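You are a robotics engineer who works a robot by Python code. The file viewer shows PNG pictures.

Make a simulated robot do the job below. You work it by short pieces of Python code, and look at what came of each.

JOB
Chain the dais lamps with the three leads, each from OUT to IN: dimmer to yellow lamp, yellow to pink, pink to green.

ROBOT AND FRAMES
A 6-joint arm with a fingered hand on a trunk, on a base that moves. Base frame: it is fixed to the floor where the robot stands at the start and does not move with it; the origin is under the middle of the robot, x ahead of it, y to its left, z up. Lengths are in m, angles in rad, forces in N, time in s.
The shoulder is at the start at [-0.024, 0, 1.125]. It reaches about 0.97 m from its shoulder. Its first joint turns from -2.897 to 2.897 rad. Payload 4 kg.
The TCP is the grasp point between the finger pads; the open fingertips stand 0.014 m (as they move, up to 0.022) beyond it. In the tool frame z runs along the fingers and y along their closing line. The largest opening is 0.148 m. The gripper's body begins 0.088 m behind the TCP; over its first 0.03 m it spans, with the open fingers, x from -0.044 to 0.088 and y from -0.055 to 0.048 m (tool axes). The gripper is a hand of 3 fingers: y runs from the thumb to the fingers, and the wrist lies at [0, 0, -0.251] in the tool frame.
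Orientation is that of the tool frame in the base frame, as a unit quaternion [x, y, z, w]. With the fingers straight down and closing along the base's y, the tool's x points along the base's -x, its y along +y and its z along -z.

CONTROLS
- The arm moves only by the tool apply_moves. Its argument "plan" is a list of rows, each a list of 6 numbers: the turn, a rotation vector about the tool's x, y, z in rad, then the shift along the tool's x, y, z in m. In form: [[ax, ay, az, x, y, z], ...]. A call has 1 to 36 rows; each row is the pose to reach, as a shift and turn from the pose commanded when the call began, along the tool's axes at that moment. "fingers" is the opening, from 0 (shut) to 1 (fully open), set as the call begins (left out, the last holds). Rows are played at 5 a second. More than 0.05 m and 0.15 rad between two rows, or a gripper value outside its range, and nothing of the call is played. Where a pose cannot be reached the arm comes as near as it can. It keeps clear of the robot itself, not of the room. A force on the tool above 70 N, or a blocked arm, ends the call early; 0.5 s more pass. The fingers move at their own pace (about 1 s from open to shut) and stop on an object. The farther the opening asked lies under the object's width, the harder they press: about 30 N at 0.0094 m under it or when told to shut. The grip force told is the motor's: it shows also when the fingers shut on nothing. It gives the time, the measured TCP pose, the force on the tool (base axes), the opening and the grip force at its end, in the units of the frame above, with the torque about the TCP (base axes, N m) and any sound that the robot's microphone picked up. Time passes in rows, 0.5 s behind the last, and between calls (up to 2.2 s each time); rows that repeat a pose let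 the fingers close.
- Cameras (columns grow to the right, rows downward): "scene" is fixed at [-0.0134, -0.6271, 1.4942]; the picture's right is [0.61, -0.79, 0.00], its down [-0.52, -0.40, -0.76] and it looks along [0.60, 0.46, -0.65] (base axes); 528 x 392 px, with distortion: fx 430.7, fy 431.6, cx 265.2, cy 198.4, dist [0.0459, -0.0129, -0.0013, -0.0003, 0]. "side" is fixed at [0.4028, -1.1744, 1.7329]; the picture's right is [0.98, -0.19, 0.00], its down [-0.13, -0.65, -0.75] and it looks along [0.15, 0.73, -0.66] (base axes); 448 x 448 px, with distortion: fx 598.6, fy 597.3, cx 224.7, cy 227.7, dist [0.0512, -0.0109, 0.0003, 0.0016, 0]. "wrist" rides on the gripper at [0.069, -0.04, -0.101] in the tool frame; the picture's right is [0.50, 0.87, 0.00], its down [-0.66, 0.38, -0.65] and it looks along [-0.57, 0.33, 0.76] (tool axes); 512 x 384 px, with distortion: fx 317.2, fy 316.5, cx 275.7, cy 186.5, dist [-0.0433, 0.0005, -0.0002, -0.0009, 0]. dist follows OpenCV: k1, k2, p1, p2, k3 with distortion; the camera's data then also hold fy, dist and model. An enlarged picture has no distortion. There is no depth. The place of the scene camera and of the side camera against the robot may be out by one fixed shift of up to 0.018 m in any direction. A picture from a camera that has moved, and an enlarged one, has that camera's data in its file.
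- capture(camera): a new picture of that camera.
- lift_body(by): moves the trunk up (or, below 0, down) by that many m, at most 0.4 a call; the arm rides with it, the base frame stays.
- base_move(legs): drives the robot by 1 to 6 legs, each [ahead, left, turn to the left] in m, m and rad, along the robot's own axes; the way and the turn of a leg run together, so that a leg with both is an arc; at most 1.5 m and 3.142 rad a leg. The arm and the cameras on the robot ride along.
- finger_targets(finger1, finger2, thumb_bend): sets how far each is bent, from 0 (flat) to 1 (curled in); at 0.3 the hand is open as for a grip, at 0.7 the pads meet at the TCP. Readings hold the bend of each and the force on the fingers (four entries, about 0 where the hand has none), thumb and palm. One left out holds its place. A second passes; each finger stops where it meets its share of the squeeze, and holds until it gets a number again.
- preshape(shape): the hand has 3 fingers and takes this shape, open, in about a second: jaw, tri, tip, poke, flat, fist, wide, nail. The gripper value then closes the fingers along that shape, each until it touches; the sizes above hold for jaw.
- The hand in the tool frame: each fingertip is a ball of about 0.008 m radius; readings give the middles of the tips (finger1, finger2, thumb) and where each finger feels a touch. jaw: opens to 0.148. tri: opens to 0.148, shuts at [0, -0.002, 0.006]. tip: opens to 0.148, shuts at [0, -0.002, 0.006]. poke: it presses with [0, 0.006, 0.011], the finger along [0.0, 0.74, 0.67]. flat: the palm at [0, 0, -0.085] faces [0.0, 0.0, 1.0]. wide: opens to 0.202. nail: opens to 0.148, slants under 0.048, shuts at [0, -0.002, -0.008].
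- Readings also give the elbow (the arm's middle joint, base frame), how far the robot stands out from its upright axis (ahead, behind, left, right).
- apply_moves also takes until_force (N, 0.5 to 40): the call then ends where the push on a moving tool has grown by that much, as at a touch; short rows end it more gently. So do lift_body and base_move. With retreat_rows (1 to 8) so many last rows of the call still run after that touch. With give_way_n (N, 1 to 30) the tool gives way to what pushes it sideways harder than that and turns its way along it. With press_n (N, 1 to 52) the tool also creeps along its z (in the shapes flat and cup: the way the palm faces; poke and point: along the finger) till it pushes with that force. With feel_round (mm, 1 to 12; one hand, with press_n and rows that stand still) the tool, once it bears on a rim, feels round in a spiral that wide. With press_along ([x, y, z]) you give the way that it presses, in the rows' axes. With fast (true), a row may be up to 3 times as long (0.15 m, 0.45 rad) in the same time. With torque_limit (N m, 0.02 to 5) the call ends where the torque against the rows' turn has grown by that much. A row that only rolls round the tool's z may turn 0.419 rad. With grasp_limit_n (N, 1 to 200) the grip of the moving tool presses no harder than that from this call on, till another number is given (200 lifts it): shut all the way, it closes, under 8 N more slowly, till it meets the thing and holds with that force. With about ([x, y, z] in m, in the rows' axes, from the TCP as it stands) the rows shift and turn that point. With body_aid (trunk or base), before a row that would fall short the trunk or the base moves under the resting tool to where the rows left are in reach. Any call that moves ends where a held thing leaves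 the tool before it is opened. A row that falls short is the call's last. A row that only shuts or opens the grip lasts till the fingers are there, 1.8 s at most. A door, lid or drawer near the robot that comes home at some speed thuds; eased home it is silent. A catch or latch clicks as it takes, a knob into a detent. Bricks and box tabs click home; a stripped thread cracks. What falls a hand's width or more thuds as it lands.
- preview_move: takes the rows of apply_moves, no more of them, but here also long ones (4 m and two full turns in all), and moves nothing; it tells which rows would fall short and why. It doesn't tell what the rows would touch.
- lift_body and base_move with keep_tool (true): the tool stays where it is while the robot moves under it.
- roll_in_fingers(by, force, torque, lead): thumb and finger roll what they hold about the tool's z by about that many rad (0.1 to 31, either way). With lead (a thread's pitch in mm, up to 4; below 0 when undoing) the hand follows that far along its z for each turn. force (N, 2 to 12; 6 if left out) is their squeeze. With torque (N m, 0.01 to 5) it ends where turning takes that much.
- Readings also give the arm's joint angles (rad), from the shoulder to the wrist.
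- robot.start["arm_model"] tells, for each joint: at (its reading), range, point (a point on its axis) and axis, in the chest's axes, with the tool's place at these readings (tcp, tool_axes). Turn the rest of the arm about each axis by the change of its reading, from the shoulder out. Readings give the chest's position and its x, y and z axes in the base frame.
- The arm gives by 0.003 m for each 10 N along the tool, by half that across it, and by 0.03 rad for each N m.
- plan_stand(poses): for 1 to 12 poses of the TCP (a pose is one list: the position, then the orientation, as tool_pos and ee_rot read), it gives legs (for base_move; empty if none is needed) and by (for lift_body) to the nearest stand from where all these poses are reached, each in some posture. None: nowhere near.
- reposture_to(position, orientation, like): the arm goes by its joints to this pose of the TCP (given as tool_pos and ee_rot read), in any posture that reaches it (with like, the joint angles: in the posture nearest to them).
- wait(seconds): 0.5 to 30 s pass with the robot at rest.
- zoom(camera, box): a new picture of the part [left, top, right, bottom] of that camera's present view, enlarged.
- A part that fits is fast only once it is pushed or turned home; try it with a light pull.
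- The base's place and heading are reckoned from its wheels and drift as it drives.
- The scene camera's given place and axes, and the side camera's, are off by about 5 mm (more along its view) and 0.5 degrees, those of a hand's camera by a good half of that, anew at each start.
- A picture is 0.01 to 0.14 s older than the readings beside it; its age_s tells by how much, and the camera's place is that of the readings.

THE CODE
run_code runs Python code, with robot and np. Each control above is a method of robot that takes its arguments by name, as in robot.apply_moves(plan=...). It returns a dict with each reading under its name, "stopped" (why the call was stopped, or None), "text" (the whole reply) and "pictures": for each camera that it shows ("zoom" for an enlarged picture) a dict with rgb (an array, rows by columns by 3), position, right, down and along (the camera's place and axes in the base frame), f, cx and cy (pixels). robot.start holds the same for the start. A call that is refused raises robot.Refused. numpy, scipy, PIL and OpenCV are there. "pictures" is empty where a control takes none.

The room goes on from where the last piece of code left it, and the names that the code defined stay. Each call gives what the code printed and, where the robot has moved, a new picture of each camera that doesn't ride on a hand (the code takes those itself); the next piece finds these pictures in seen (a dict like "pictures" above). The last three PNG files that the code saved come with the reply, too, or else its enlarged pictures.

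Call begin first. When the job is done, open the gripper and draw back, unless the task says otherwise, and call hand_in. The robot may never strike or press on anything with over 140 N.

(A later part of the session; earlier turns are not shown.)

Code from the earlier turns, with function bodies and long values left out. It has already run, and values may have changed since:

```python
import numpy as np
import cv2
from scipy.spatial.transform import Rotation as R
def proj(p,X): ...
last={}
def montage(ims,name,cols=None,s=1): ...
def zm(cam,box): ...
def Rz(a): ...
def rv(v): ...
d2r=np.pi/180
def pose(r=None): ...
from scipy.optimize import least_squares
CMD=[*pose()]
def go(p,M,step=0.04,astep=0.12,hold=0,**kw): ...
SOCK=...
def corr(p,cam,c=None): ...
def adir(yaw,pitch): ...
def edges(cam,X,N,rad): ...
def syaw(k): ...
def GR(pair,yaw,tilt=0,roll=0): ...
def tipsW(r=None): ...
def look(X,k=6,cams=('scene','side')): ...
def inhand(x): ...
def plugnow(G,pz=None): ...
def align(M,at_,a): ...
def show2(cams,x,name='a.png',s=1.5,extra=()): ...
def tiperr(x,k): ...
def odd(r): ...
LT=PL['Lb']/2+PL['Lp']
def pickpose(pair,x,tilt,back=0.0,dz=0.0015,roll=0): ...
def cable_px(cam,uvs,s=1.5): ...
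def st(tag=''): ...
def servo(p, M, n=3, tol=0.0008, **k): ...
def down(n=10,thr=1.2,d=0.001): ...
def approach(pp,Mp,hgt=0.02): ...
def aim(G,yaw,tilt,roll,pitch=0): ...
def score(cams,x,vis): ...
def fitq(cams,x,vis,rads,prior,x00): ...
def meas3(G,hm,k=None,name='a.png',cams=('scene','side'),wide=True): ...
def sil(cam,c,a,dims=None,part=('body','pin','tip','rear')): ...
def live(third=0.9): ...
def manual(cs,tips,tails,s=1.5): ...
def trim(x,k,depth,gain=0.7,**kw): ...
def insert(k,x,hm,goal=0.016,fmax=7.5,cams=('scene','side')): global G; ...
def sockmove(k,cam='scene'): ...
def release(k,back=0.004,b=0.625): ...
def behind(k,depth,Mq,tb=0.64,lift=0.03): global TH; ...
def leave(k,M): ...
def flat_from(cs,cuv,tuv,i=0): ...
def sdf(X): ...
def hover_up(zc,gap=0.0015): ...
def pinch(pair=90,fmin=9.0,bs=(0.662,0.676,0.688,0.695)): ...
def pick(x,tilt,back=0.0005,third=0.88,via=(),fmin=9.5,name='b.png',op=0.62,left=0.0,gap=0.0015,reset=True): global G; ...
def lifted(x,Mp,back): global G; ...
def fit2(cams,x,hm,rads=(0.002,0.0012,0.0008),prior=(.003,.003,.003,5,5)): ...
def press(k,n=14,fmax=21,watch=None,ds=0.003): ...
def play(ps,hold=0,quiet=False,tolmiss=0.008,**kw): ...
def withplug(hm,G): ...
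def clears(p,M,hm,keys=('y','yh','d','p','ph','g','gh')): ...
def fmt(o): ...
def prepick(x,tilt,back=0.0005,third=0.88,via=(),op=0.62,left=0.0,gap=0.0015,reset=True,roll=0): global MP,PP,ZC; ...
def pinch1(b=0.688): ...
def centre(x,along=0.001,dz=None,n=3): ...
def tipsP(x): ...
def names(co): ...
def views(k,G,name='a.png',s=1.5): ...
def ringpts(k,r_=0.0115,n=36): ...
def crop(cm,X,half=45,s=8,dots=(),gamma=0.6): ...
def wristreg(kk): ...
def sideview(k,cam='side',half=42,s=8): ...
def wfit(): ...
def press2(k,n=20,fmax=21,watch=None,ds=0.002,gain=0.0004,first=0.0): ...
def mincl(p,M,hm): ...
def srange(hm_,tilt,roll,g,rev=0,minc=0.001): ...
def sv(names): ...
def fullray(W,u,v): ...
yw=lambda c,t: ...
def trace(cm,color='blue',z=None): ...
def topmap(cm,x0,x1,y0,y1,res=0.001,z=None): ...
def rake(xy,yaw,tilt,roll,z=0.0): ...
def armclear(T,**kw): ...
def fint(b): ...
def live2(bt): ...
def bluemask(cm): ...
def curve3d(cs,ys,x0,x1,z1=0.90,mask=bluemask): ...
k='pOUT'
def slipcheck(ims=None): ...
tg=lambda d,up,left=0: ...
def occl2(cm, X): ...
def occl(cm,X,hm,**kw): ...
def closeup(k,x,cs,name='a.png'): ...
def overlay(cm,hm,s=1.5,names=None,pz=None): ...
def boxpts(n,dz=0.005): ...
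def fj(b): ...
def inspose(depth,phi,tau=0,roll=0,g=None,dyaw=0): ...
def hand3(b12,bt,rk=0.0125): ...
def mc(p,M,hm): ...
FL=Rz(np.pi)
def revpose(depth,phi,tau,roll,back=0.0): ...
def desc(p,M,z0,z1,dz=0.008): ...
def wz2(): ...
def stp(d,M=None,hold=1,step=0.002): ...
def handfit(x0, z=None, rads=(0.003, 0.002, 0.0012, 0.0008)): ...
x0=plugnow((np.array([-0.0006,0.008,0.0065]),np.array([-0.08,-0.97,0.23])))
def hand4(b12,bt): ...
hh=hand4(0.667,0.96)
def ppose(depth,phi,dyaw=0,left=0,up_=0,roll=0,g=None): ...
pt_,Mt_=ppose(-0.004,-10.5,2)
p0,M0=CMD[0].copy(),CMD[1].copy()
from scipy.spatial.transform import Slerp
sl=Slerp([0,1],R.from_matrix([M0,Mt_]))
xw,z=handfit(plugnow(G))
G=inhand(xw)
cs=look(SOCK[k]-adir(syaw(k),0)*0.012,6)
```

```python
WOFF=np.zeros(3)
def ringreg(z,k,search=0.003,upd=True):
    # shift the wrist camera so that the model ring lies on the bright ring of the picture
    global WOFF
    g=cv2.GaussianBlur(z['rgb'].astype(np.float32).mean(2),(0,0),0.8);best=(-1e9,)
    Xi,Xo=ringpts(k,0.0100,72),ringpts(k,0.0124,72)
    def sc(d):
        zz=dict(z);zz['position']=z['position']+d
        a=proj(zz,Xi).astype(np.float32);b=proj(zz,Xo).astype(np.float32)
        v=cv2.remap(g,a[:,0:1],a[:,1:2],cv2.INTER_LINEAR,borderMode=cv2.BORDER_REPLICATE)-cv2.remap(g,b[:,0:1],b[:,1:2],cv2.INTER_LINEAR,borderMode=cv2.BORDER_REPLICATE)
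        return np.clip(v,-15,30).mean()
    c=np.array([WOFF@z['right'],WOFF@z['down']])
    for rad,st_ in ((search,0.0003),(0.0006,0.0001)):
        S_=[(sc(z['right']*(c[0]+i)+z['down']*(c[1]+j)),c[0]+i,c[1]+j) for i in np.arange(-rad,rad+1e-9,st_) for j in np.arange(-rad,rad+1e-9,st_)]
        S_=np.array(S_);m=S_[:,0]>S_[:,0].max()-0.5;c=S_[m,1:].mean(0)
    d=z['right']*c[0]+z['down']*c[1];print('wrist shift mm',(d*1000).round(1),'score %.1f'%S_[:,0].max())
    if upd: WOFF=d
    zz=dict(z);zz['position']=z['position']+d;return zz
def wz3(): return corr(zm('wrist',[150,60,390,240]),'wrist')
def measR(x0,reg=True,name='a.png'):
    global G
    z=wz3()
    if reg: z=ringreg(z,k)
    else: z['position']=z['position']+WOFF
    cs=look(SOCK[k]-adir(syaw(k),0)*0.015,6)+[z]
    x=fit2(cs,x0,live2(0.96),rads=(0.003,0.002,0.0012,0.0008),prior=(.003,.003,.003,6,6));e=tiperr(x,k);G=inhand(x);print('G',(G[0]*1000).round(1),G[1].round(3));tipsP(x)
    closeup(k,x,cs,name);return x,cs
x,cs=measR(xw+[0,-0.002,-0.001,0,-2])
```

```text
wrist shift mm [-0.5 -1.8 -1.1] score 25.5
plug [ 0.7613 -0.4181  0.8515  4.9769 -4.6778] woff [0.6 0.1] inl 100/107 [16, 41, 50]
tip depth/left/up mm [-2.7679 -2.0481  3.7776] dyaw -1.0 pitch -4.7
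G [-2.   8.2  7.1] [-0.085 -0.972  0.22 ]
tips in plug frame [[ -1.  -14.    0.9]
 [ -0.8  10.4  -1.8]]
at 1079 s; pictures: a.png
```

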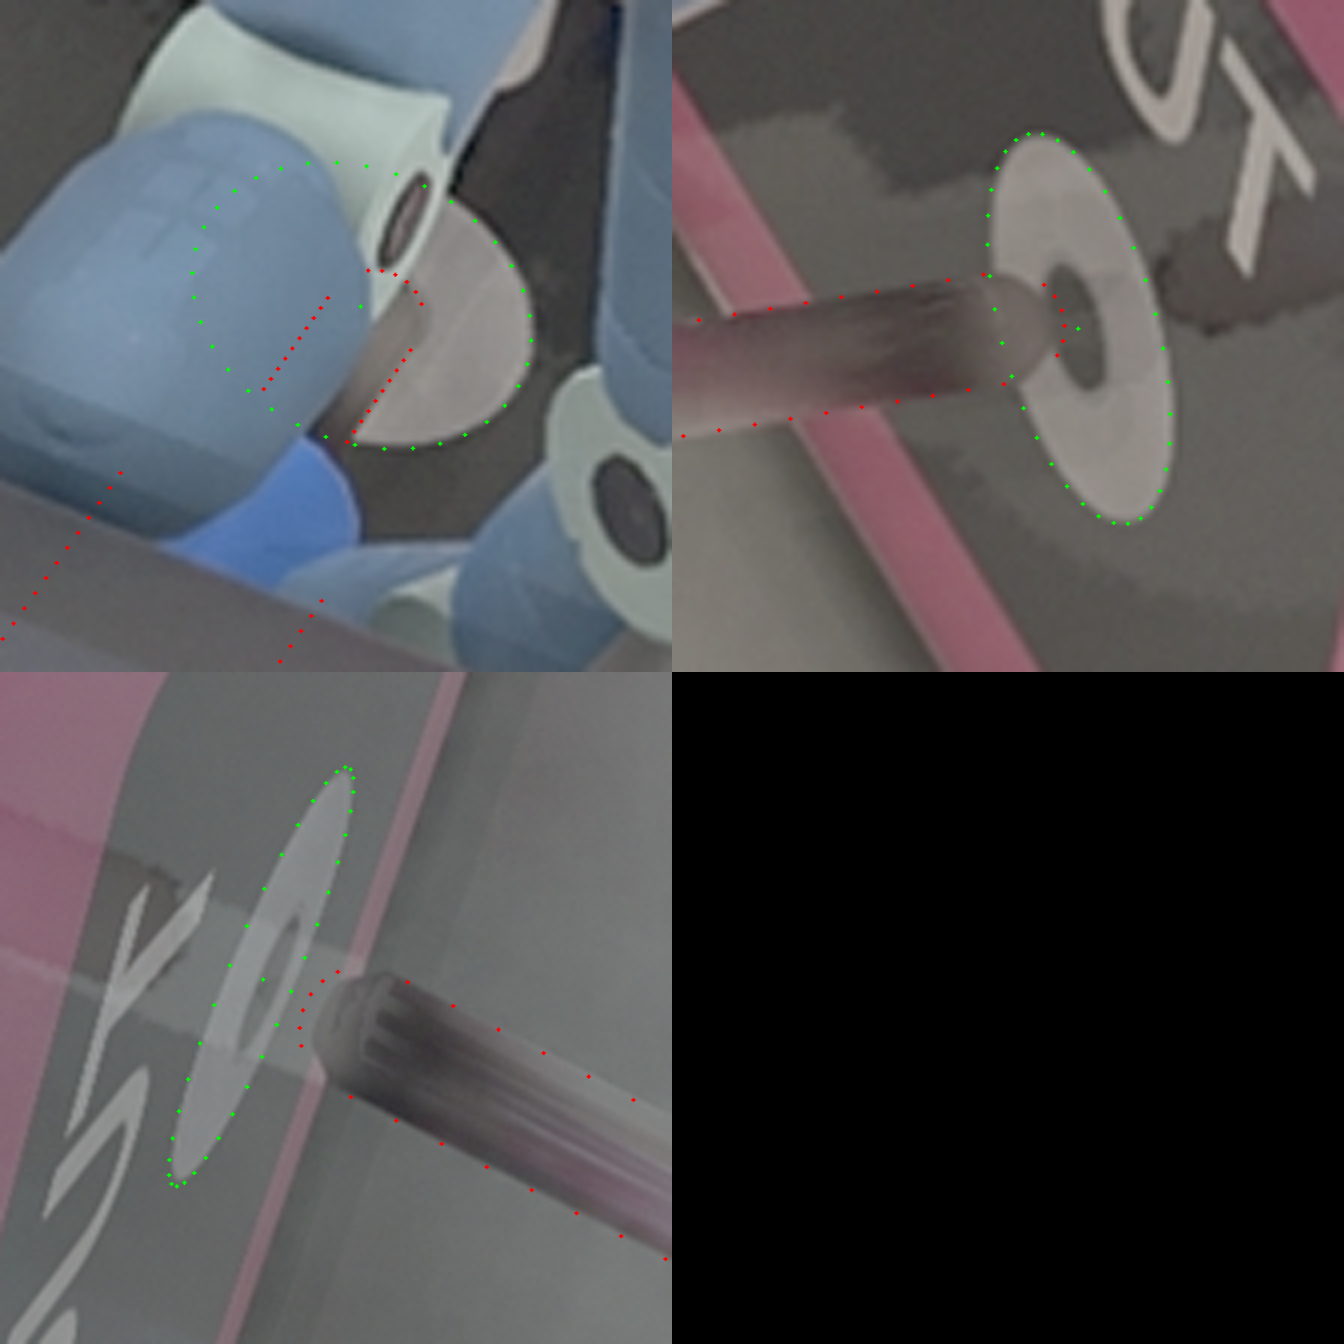

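```python
Rk=Rz(syaw(k)*d2r)
def mv(d,dtilt=0,dyaw=0,about='tip',step=0.002):
    # shift in the socket frame; turn about the pin tip or about the pinch
    p,M=CMD;c=p+M@G[0];piv=c+(M@G[1])*LT if about=='tip' else c
    dR=Rz(dyaw*d2r)@Rk@rv([0,-dtilt*d2r,0])@Rk.T
    p2=piv+dR@(p-piv)+Rk@np.array(d,float);M2=dR@M;print('  model',fmt(clears(p2+(pose()[0]-p),M2,hh)))
    pb=pose()[0];r=go(p2,M2,step=step,astep=0.015,hold=2,quiet=True)
    print('  moved',(Rk.T@(pose()[0]-pb)*1000).round(1),'of',(Rk.T@(p2-p)*1000).round(1),r['finger forces'],r['fingertips'][:2],'F',(np.array(r['mean force'])@Rk).round(1),r['stopped'],odd(r), (r.get('touch') or [0,0,None])[2])
    return (not r['stopped']) and min(r['finger forces'][:2])>8
ok=mv([0.001,0.0018,-0.003],dyaw=0.5)
x,cs=measR(plugnow(G))
```

```text
model p:thk 5.0 ph:palm 16.6 d:f1k 4.7
  moved [ 0.8  2.9 -3. ] of [ 1.   1.5 -3. ] [11.5, 11.5, 0.0, 0.0, 0.0, 0.0] [[0.012, 0.0078, 0.0065], [-0.0123, 0.0102, 0.0084]] F [-0.3  0.2  0. ] None {} None
wrist shift mm [-0.4 -1.6 -1. ] score 24.8
plug [ 0.7623 -0.4176  0.849   6.186  -5.6813] woff [ 0.3 -0.1] inl 93/105 [15, 42, 48]
tip depth/left/up mm [-1.8403 -0.7019  0.4624] dyaw 0.2 pitch -5.7
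G [0.5 7.7 6.8] [-0.099 -0.966  0.238]
tips in plug frame [[ -1.3 -11.5   0.4]
 [ -0.8  12.9  -2.3]]
at 1080 s; pictures: scene, side, a.png
```

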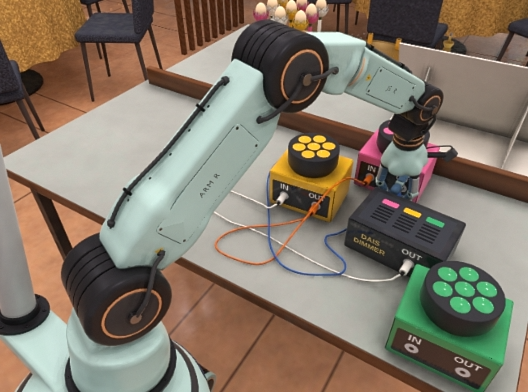

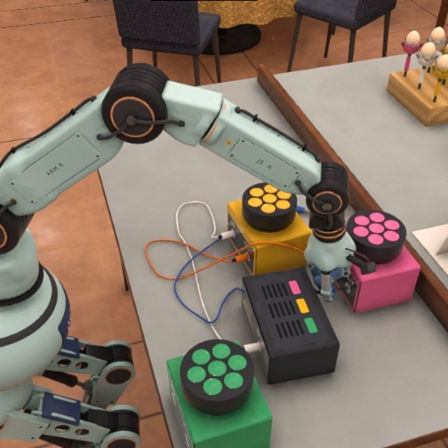

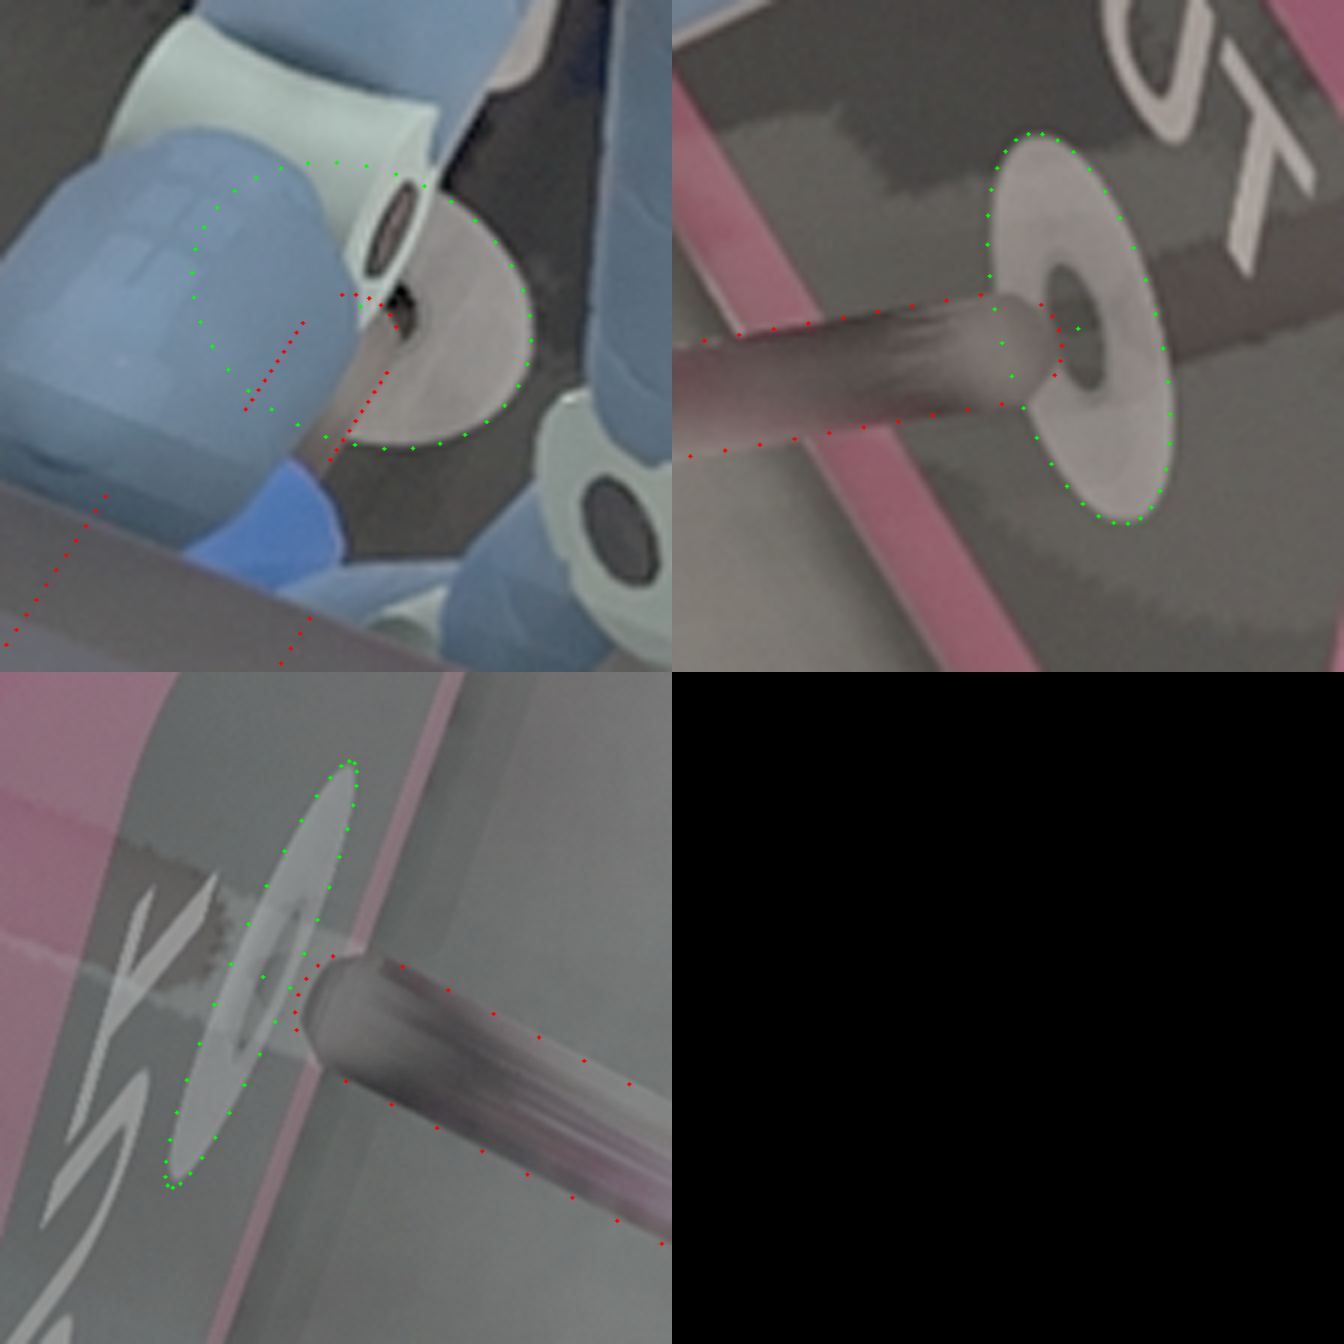

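```python
ok=mv([0.0025,0.0007,-0.0002],dtilt=0.5)
if ok: ok=mv([0.003,0,0],dtilt=1.5)
x,cs=measR(plugnow(G))
```

```text
model p:thk 3.2 ph:palm 14.8 d:f1k 5.8
  moved [ 2.4  0.2 -0.7] of [ 2.4  0.7 -0.5] [11.4, 11.3, 0.1, 0.1, 0.1, 0.0] [[0.012, 0.0078, 0.0065], [-0.0123, 0.0102, 0.0084]] F [ 0.4 -0.3  0. ] None {} None
  model p:thk 1.8 ph:palm 14.8 d:f1k 6.6
  moved [2.8 0.4 0. ] of [ 2.7  0.  -1. ] [11.5, 11.6, 0.2, 0.0, 0.1, 0.0] [[0.012, 0.0078, 0.0065], [-0.0123, 0.0102, 0.0084]] F [-0.2  0.4 -0. ] None {} None
wrist shift mm [ 1.3 -2.1 -1.7] score 17.7
plug [ 0.7679 -0.415   0.8452  7.08   -5.3415] woff [1.7 0.2] inl 82/91 [10, 40, 41]
tip depth/left/up mm [ 4.0641  1.944  -3.1029] dyaw 1.1 pitch -5.3
G [-1.   7.9  9.7] [-0.115 -0.959  0.258]
tips in plug frame [[ -2.3 -12.8   3.3]
 [ -1.3  11.5   0.5]]
at 1082 s; pictures: scene, side, a.png
```

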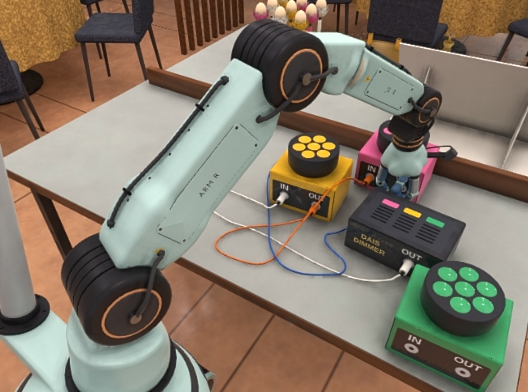

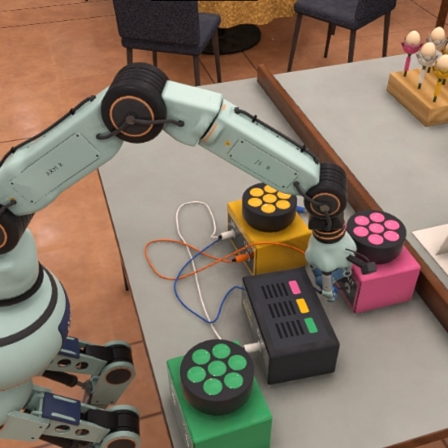

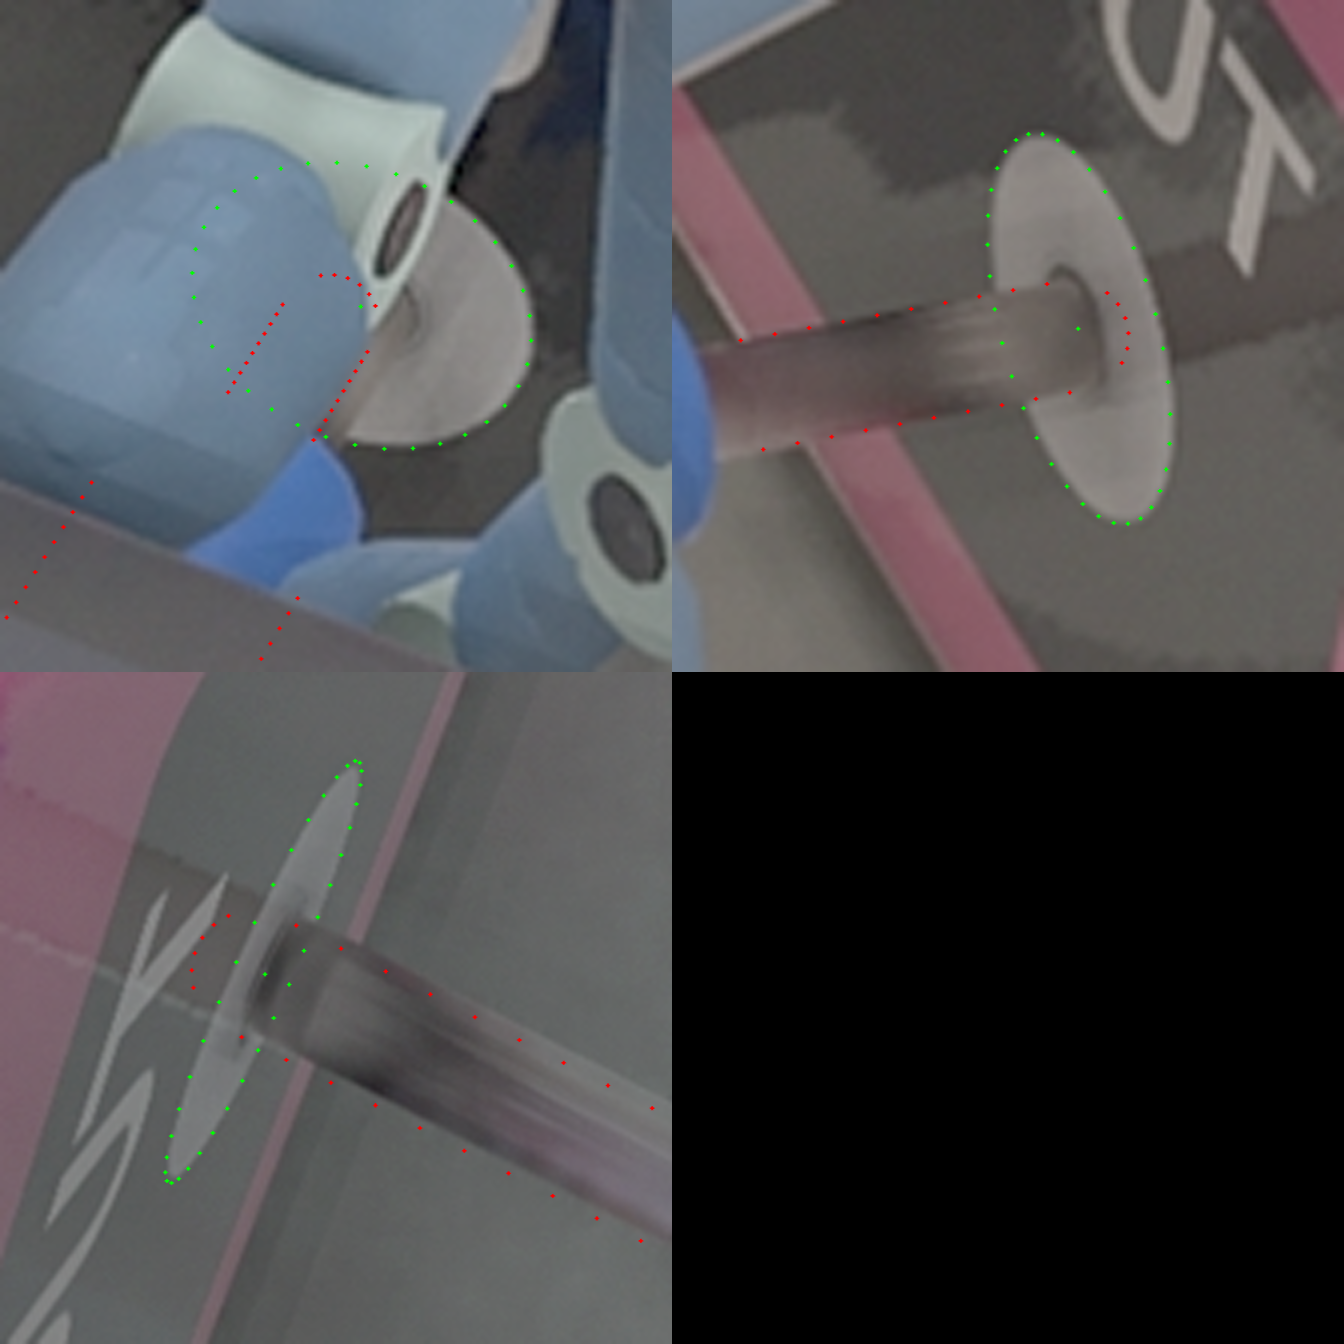

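```python
G=(np.array([0.0,0.0079,0.007]),np.array([-0.099,-0.966,0.238]));G=(G[0],G[1]/np.linalg.norm(G[1]))
def depthR(name=None):
    # depth from the body's front face, with the axis held on the socket
    global G
    z=wz3();z['position']=z['position']+np.array([-0.0004,-0.0016,-0.001]);cs=look(SOCK[k]-adir(syaw(k),0)*0.015,6)+[z]
    x0=plugnow(G);tip=x0[:3]+adir(*x0[3:5])*LT
    x=fit2(cs,x0,live2(0.96),rads=(0.003,0.002,0.0012,0.0008),prior=(.004,.0007,.0007,4,4));tiperr(x,k);tipsP(x)
    if name: show2(cs,x,name,extra=[SOCK[k]])
    return x
ok=mv([0.003,0,0],dtilt=3.3)
if ok: ok=mv([0.003,0,0],dtilt=3,about='pinch')
x=depthR('a.png')
```

```text
model p:thk 2.1 ph:palm 18.0 d:f1k 6.0
  moved [ 2.2 -0.9 -1.8] of [ 2.4  0.  -2.2] [11.5, 11.6, 0.1, 0.0, 0.0, 0.0] [[0.012, 0.0078, 0.0065], [-0.0123, 0.0102, 0.0084]] F [-0.1 -0.  -0.2] None {} None
  model p:thk 2.3 d:f1k 6.4
  moved [ 2.3 -0.2 -0.4] of [2.5 0.  0.3] [11.6, 11.4, 0.0, 0.0, 0.0, 0.0] [[0.012, 0.0078, 0.0065], [-0.0123, 0.0102, 0.0084]] F [ 0.3  0.2 -0.7] None {} None
plug [ 0.7744 -0.4152  0.8442  8.9014 -4.0007] woff [ 1.  -1.1] inl 58/62 [6, 19, 37]
tip depth/left/up mm [10.5388  2.427  -3.0163] dyaw 2.9 pitch -4.0
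tips in plug frame [[ -3.5 -12.9   1.1]
 [ -1.5  11.4  -1.5]]
at 1084 s; pictures: scene, side, a.png
```

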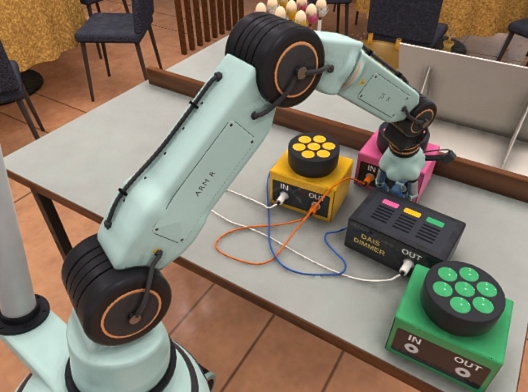

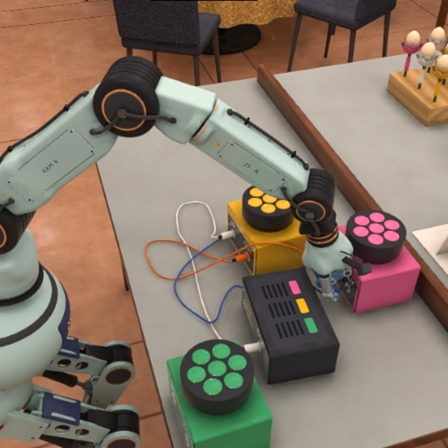

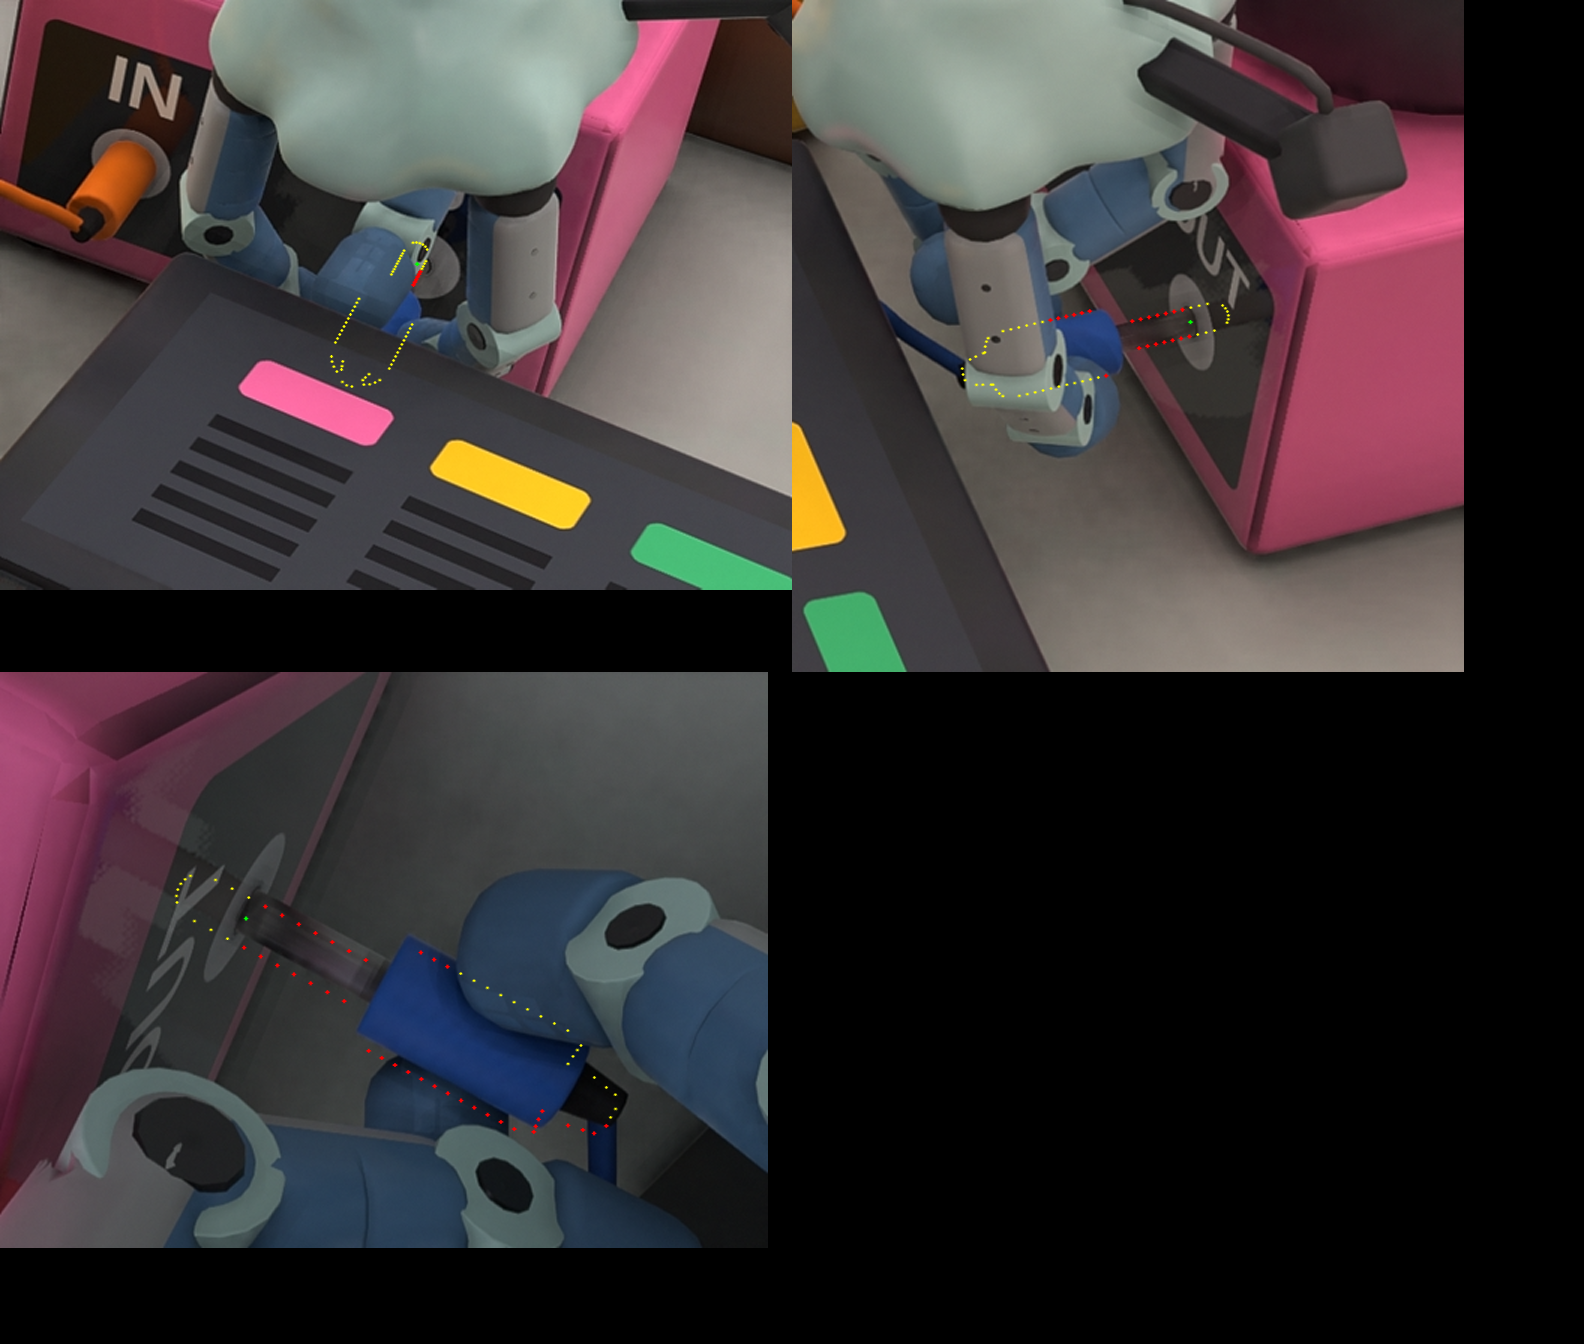

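```python
for i in range(2):
    ok=mv([0.003,0,0],dtilt=3.6,about='pinch')
    if not ok or last['finger forces'][4]>0.5: break
G=(G[0],pose()[1].T@adir(syaw(k),0))
x=depthR('a.png')
```

```text
model p:thk 3.3 d:f1k 6.3
  moved [ 1.4 -1.2  0.2] of [2.4 0.  0.3] [12.0, 12.1, 0.0, 0.0, 0.1, 0.0] [[0.012, 0.0078, 0.0065], [-0.0123, 0.0102, 0.0084]] F [-2.7  0.5 -0.6] None {} None
  model p:thk 5.1 d:f1k 5.7
  moved [ 3.3 -0.8  0.5] of [2.4 0.  0.3] [12.1, 12.5, 0.0, 0.0, 0.0, 0.0] [[0.0123, 0.0092, 0.007], [-0.0117, 0.0122, 0.0077]] F [-4.6  0.1 -0.4] None {} None
plug [ 0.7787 -0.4136  0.8408  5.8777  2.7484] woff [ 0.1 -0.4] inl 51/53 [5, 19, 29]
tip depth/left/up mm [15.063   1.3115 -1.2481] dyaw -0.1 pitch 2.7
tips in plug frame [[ -2.2 -16.4   3.8]
 [ -2.5   7.8   2. ]]
at 1087 s; pictures: scene, side, a.png
```

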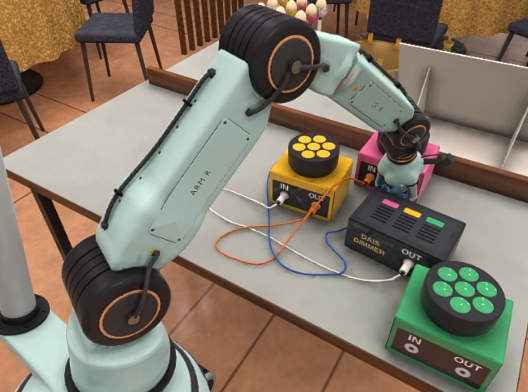

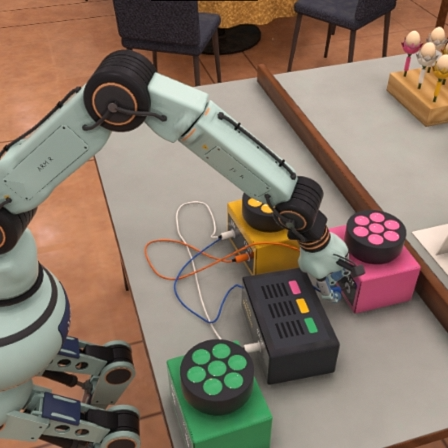

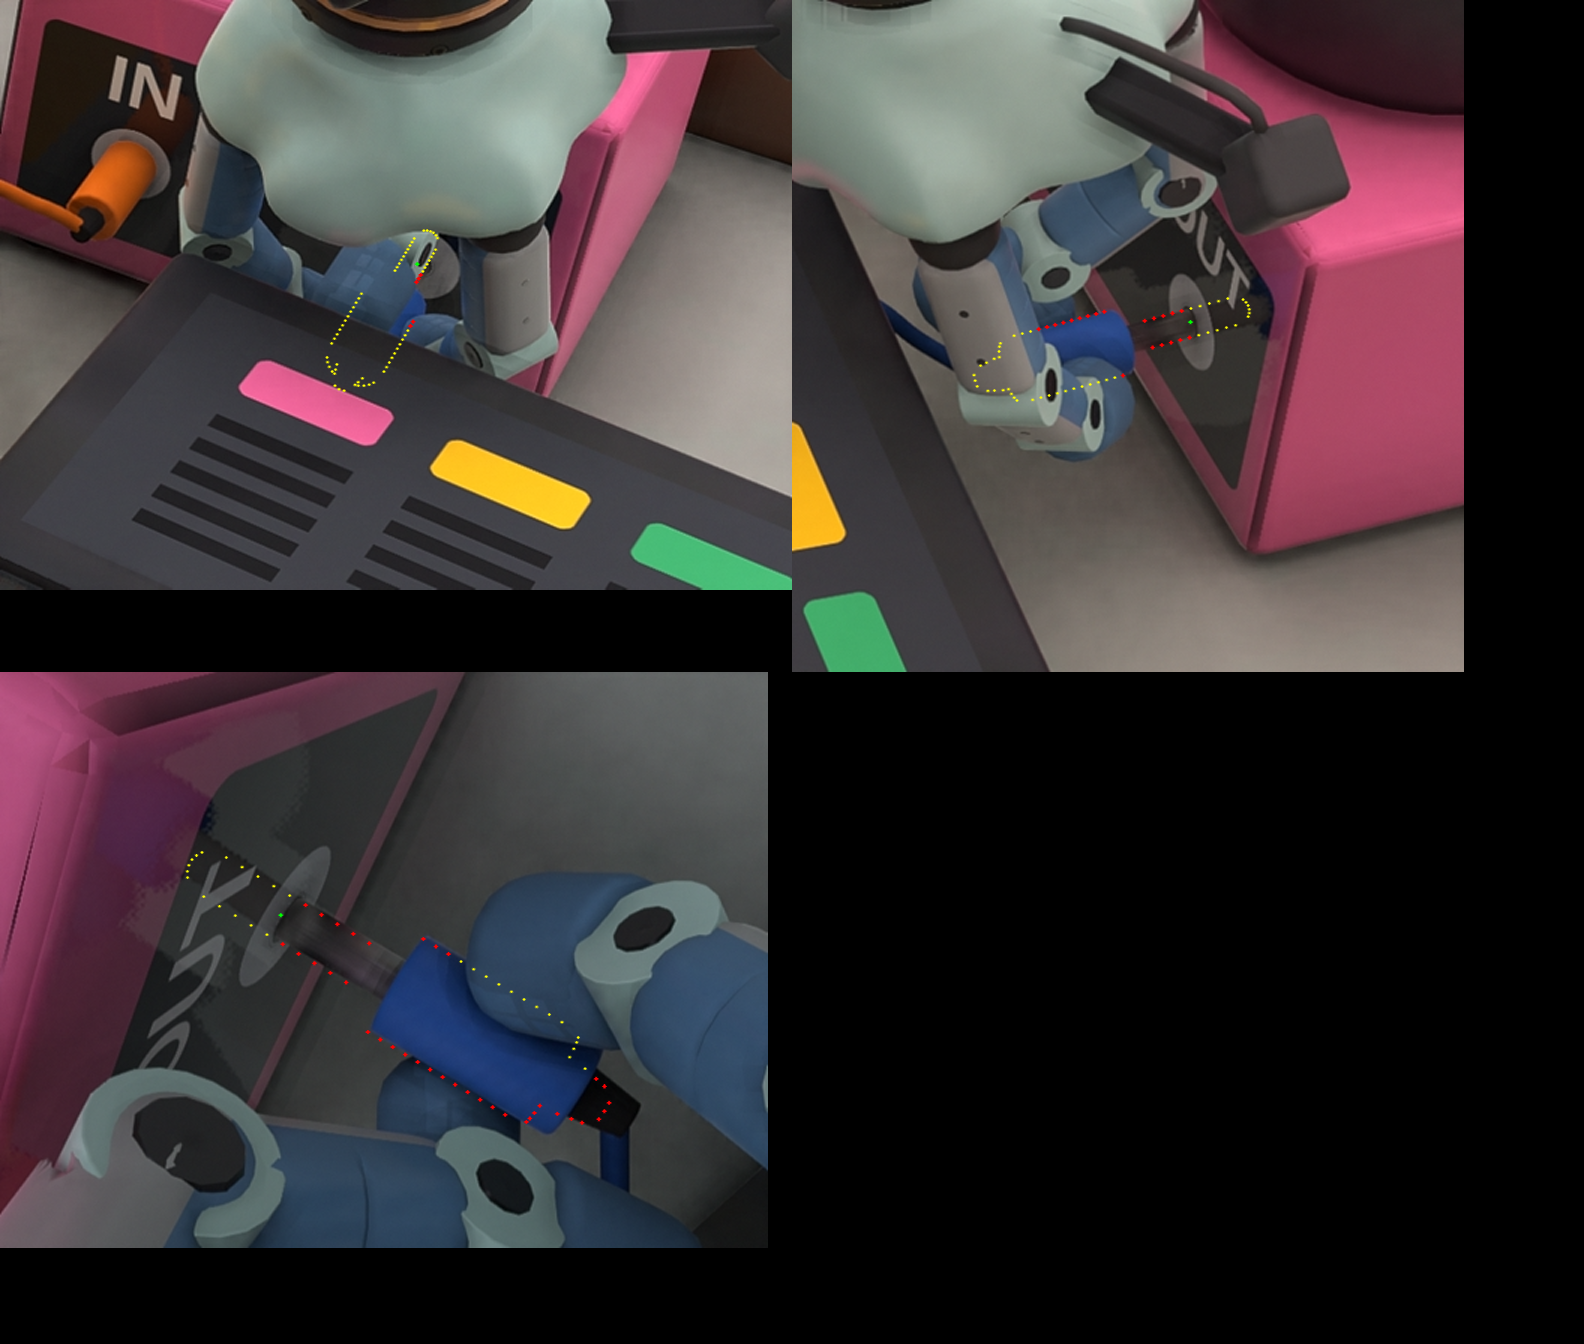

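```python
def depth1(name=None,d0=None):
    # 1-D search along the socket axis in the wrist and side pictures (blue body)
    z=wz3();z['position']=z['position']+np.array([-0.0004,-0.0016,-0.001]);cs=look(SOCK[k]-adir(syaw(k),0)*0.02,6,('side',))+[z];a=adir(syaw(k),0);out=[]
    for c in cs:
        s_=np.arange(0.002,0.04,0.0001);uv=proj(c,SOCK[k]-s_[:,None]*a).astype(np.float32)
        I=cv2.GaussianBlur(c['rgb'].astype(np.float32),(0,0),0.8);v=cv2.remap(I,uv[:,0:1],uv[:,1:2],cv2.INTER_LINEAR)[:,0];b=(v[:,2]-v[:,0])/(v.sum(1)+10)
        i=np.argmax(b>0.25);vd=SOCK[k]-c['position'];vd/=np.linalg.norm(vd);ca=vd@a
        out.append(30-(s_[i]+0.0075*abs(ca)/np.sqrt(1-ca*ca))*1000)
    print('depth mm (side, wrist)',np.round(out,1))
    if name: montage([cv2.resize(c['rgb'],None,fx=1.5,fy=1.5,interpolation=cv2.INTER_CUBIC) for c in cs],name,2)
    return out
depth1()
for i in range(3):
    ok=mv([0.002,0,0],dtilt=1.5,about='pinch');depth1('a.png')
    F=np.array(last['mean force'])@Rk
    if not ok or last['finger forces'][4]>0.5 or -F[0]>7: break
```

```text
depth mm (side, wrist) [12.  10.4]
  model p:thk 3.7 d:f1p 7.1
  moved [ 1.2  1.7 -1.4] of [1.7 0.  0.1] [12.6, 12.6, 0.1, 0.0, 0.0, 0.0] [[0.0123, 0.0092, 0.007], [-0.0117, 0.0133, 0.0086]] F [-4.5 -0.4  0.1] None {} None
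depth mm (side, wrist) [13.  13.2]
  model p:thk 3.9 d:f1p 6.1
  moved [-0.1  0.3  0.7] of [1.7 0.  0.1] [12.5, 12.6, 0.0, 0.1, 0.0, 0.1] [[0.0123, 0.0092, 0.007], [-0.0117, 0.0133, 0.0086]] F [-5.6  0.1 -0. ] None {} None
depth mm (side, wrist) [15.1 13.2]
  model p:thk 5.3 d:f1p 4.9
  moved [2.9 0.3 0.7] of [1.7 0.  0.1] [12.6, 12.4, 0.1, 0.0, 0.0, 0.0] [[0.0122, 0.0106, 0.0082], [-0.0117, 0.0133, 0.0086]] F [-5.6 -0.3 -1. ] None {} None
depth mm (side, wrist) [17.2 14.9]
at 1090 s; pictures: scene, side, a.png
```

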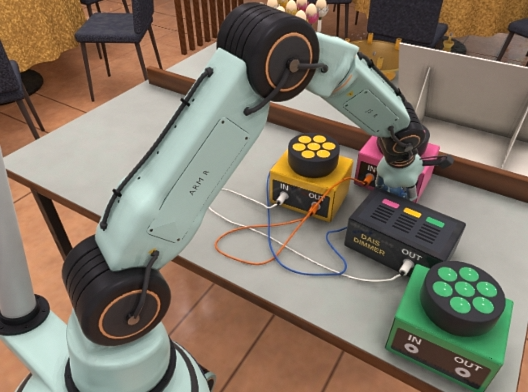

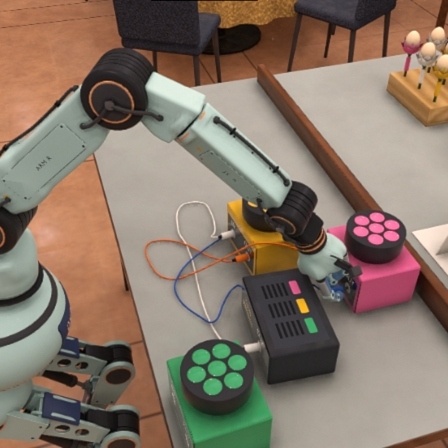

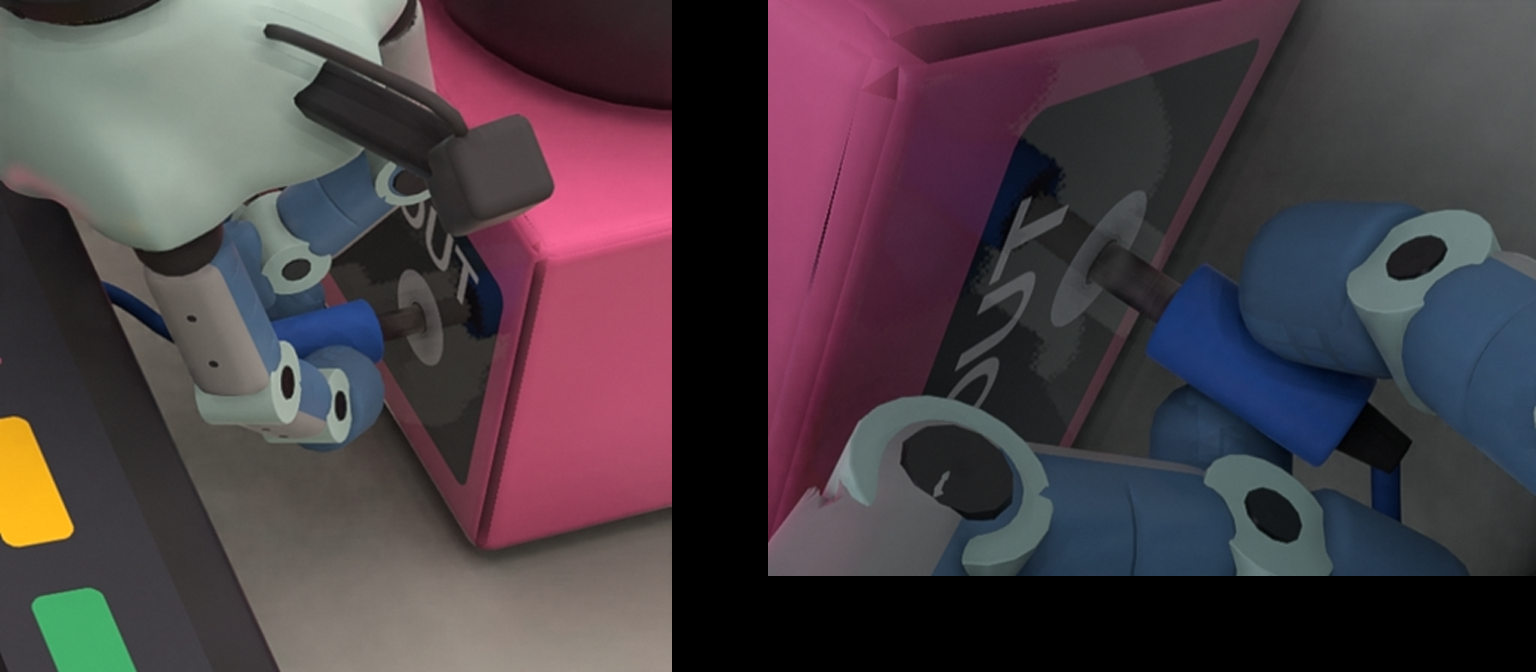

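```python
def bestlean(dx):
    p,M=pose();c=p+M@G[0];best=(-99,)
    for dt in np.arange(0,4,0.5):
        dR=Rk@rv([0,-dt*d2r,0])@Rk.T;o=clears(c+dR@(p-c)+Rk@[dx,0,0],dR@M,hh);m=min(v[0] for v in o.values())
        if m>best[0]: best=(m,dt)
    return best
for i in range(5):
    m,dt=bestlean(0.002)
    if m<1.5: print('no room',m);break
    F=np.array(last['mean force'])@Rk
    ok=mv([0.002,np.clip(F[1]*0.0003,-.0006,.0006),np.clip(F[2]*0.0003,-.0006,.0006)],dtilt=dt,about='pinch');d_=depth1('a.png')
    F=np.array(last['mean force'])@Rk
    if not ok or last['finger forces'][4]>0.5 or -F[0]>8: break
print('tilt',np.degrees(np.arcsin(pose()[1][:,2]@adir(6,0))))
```

```text
model p:thk 4.8 d:f1p 5.6
  moved [ 0.4 -0.2  0. ] of [ 1.6 -0.1 -0.2] [12.6, 13.5, 0.0, 0.0, 0.1, 0.0] [[0.0122, 0.0106, 0.0082], [-0.0119, 0.014, 0.0076]] F [-7.7  0.8  1.4] None {} None
depth mm (side, wrist) [17.4 16.8]
  model p:thk 5.1 d:f1p 5.6
  moved [ 1.1 -0.3  2. ] of [1.8 0.2 0.5] [12.8, 13.4, 0.0, 0.0, 0.1, 0.0] [[0.0118, 0.0119, 0.0077], [-0.0118, 0.0152, 0.0081]] F [-8.3  0.8 -0.2] None {} None
depth mm (side, wrist) [18.2 18. ]
tilt 31.158409472387216
at 1092 s; pictures: scene, side, a.png
```

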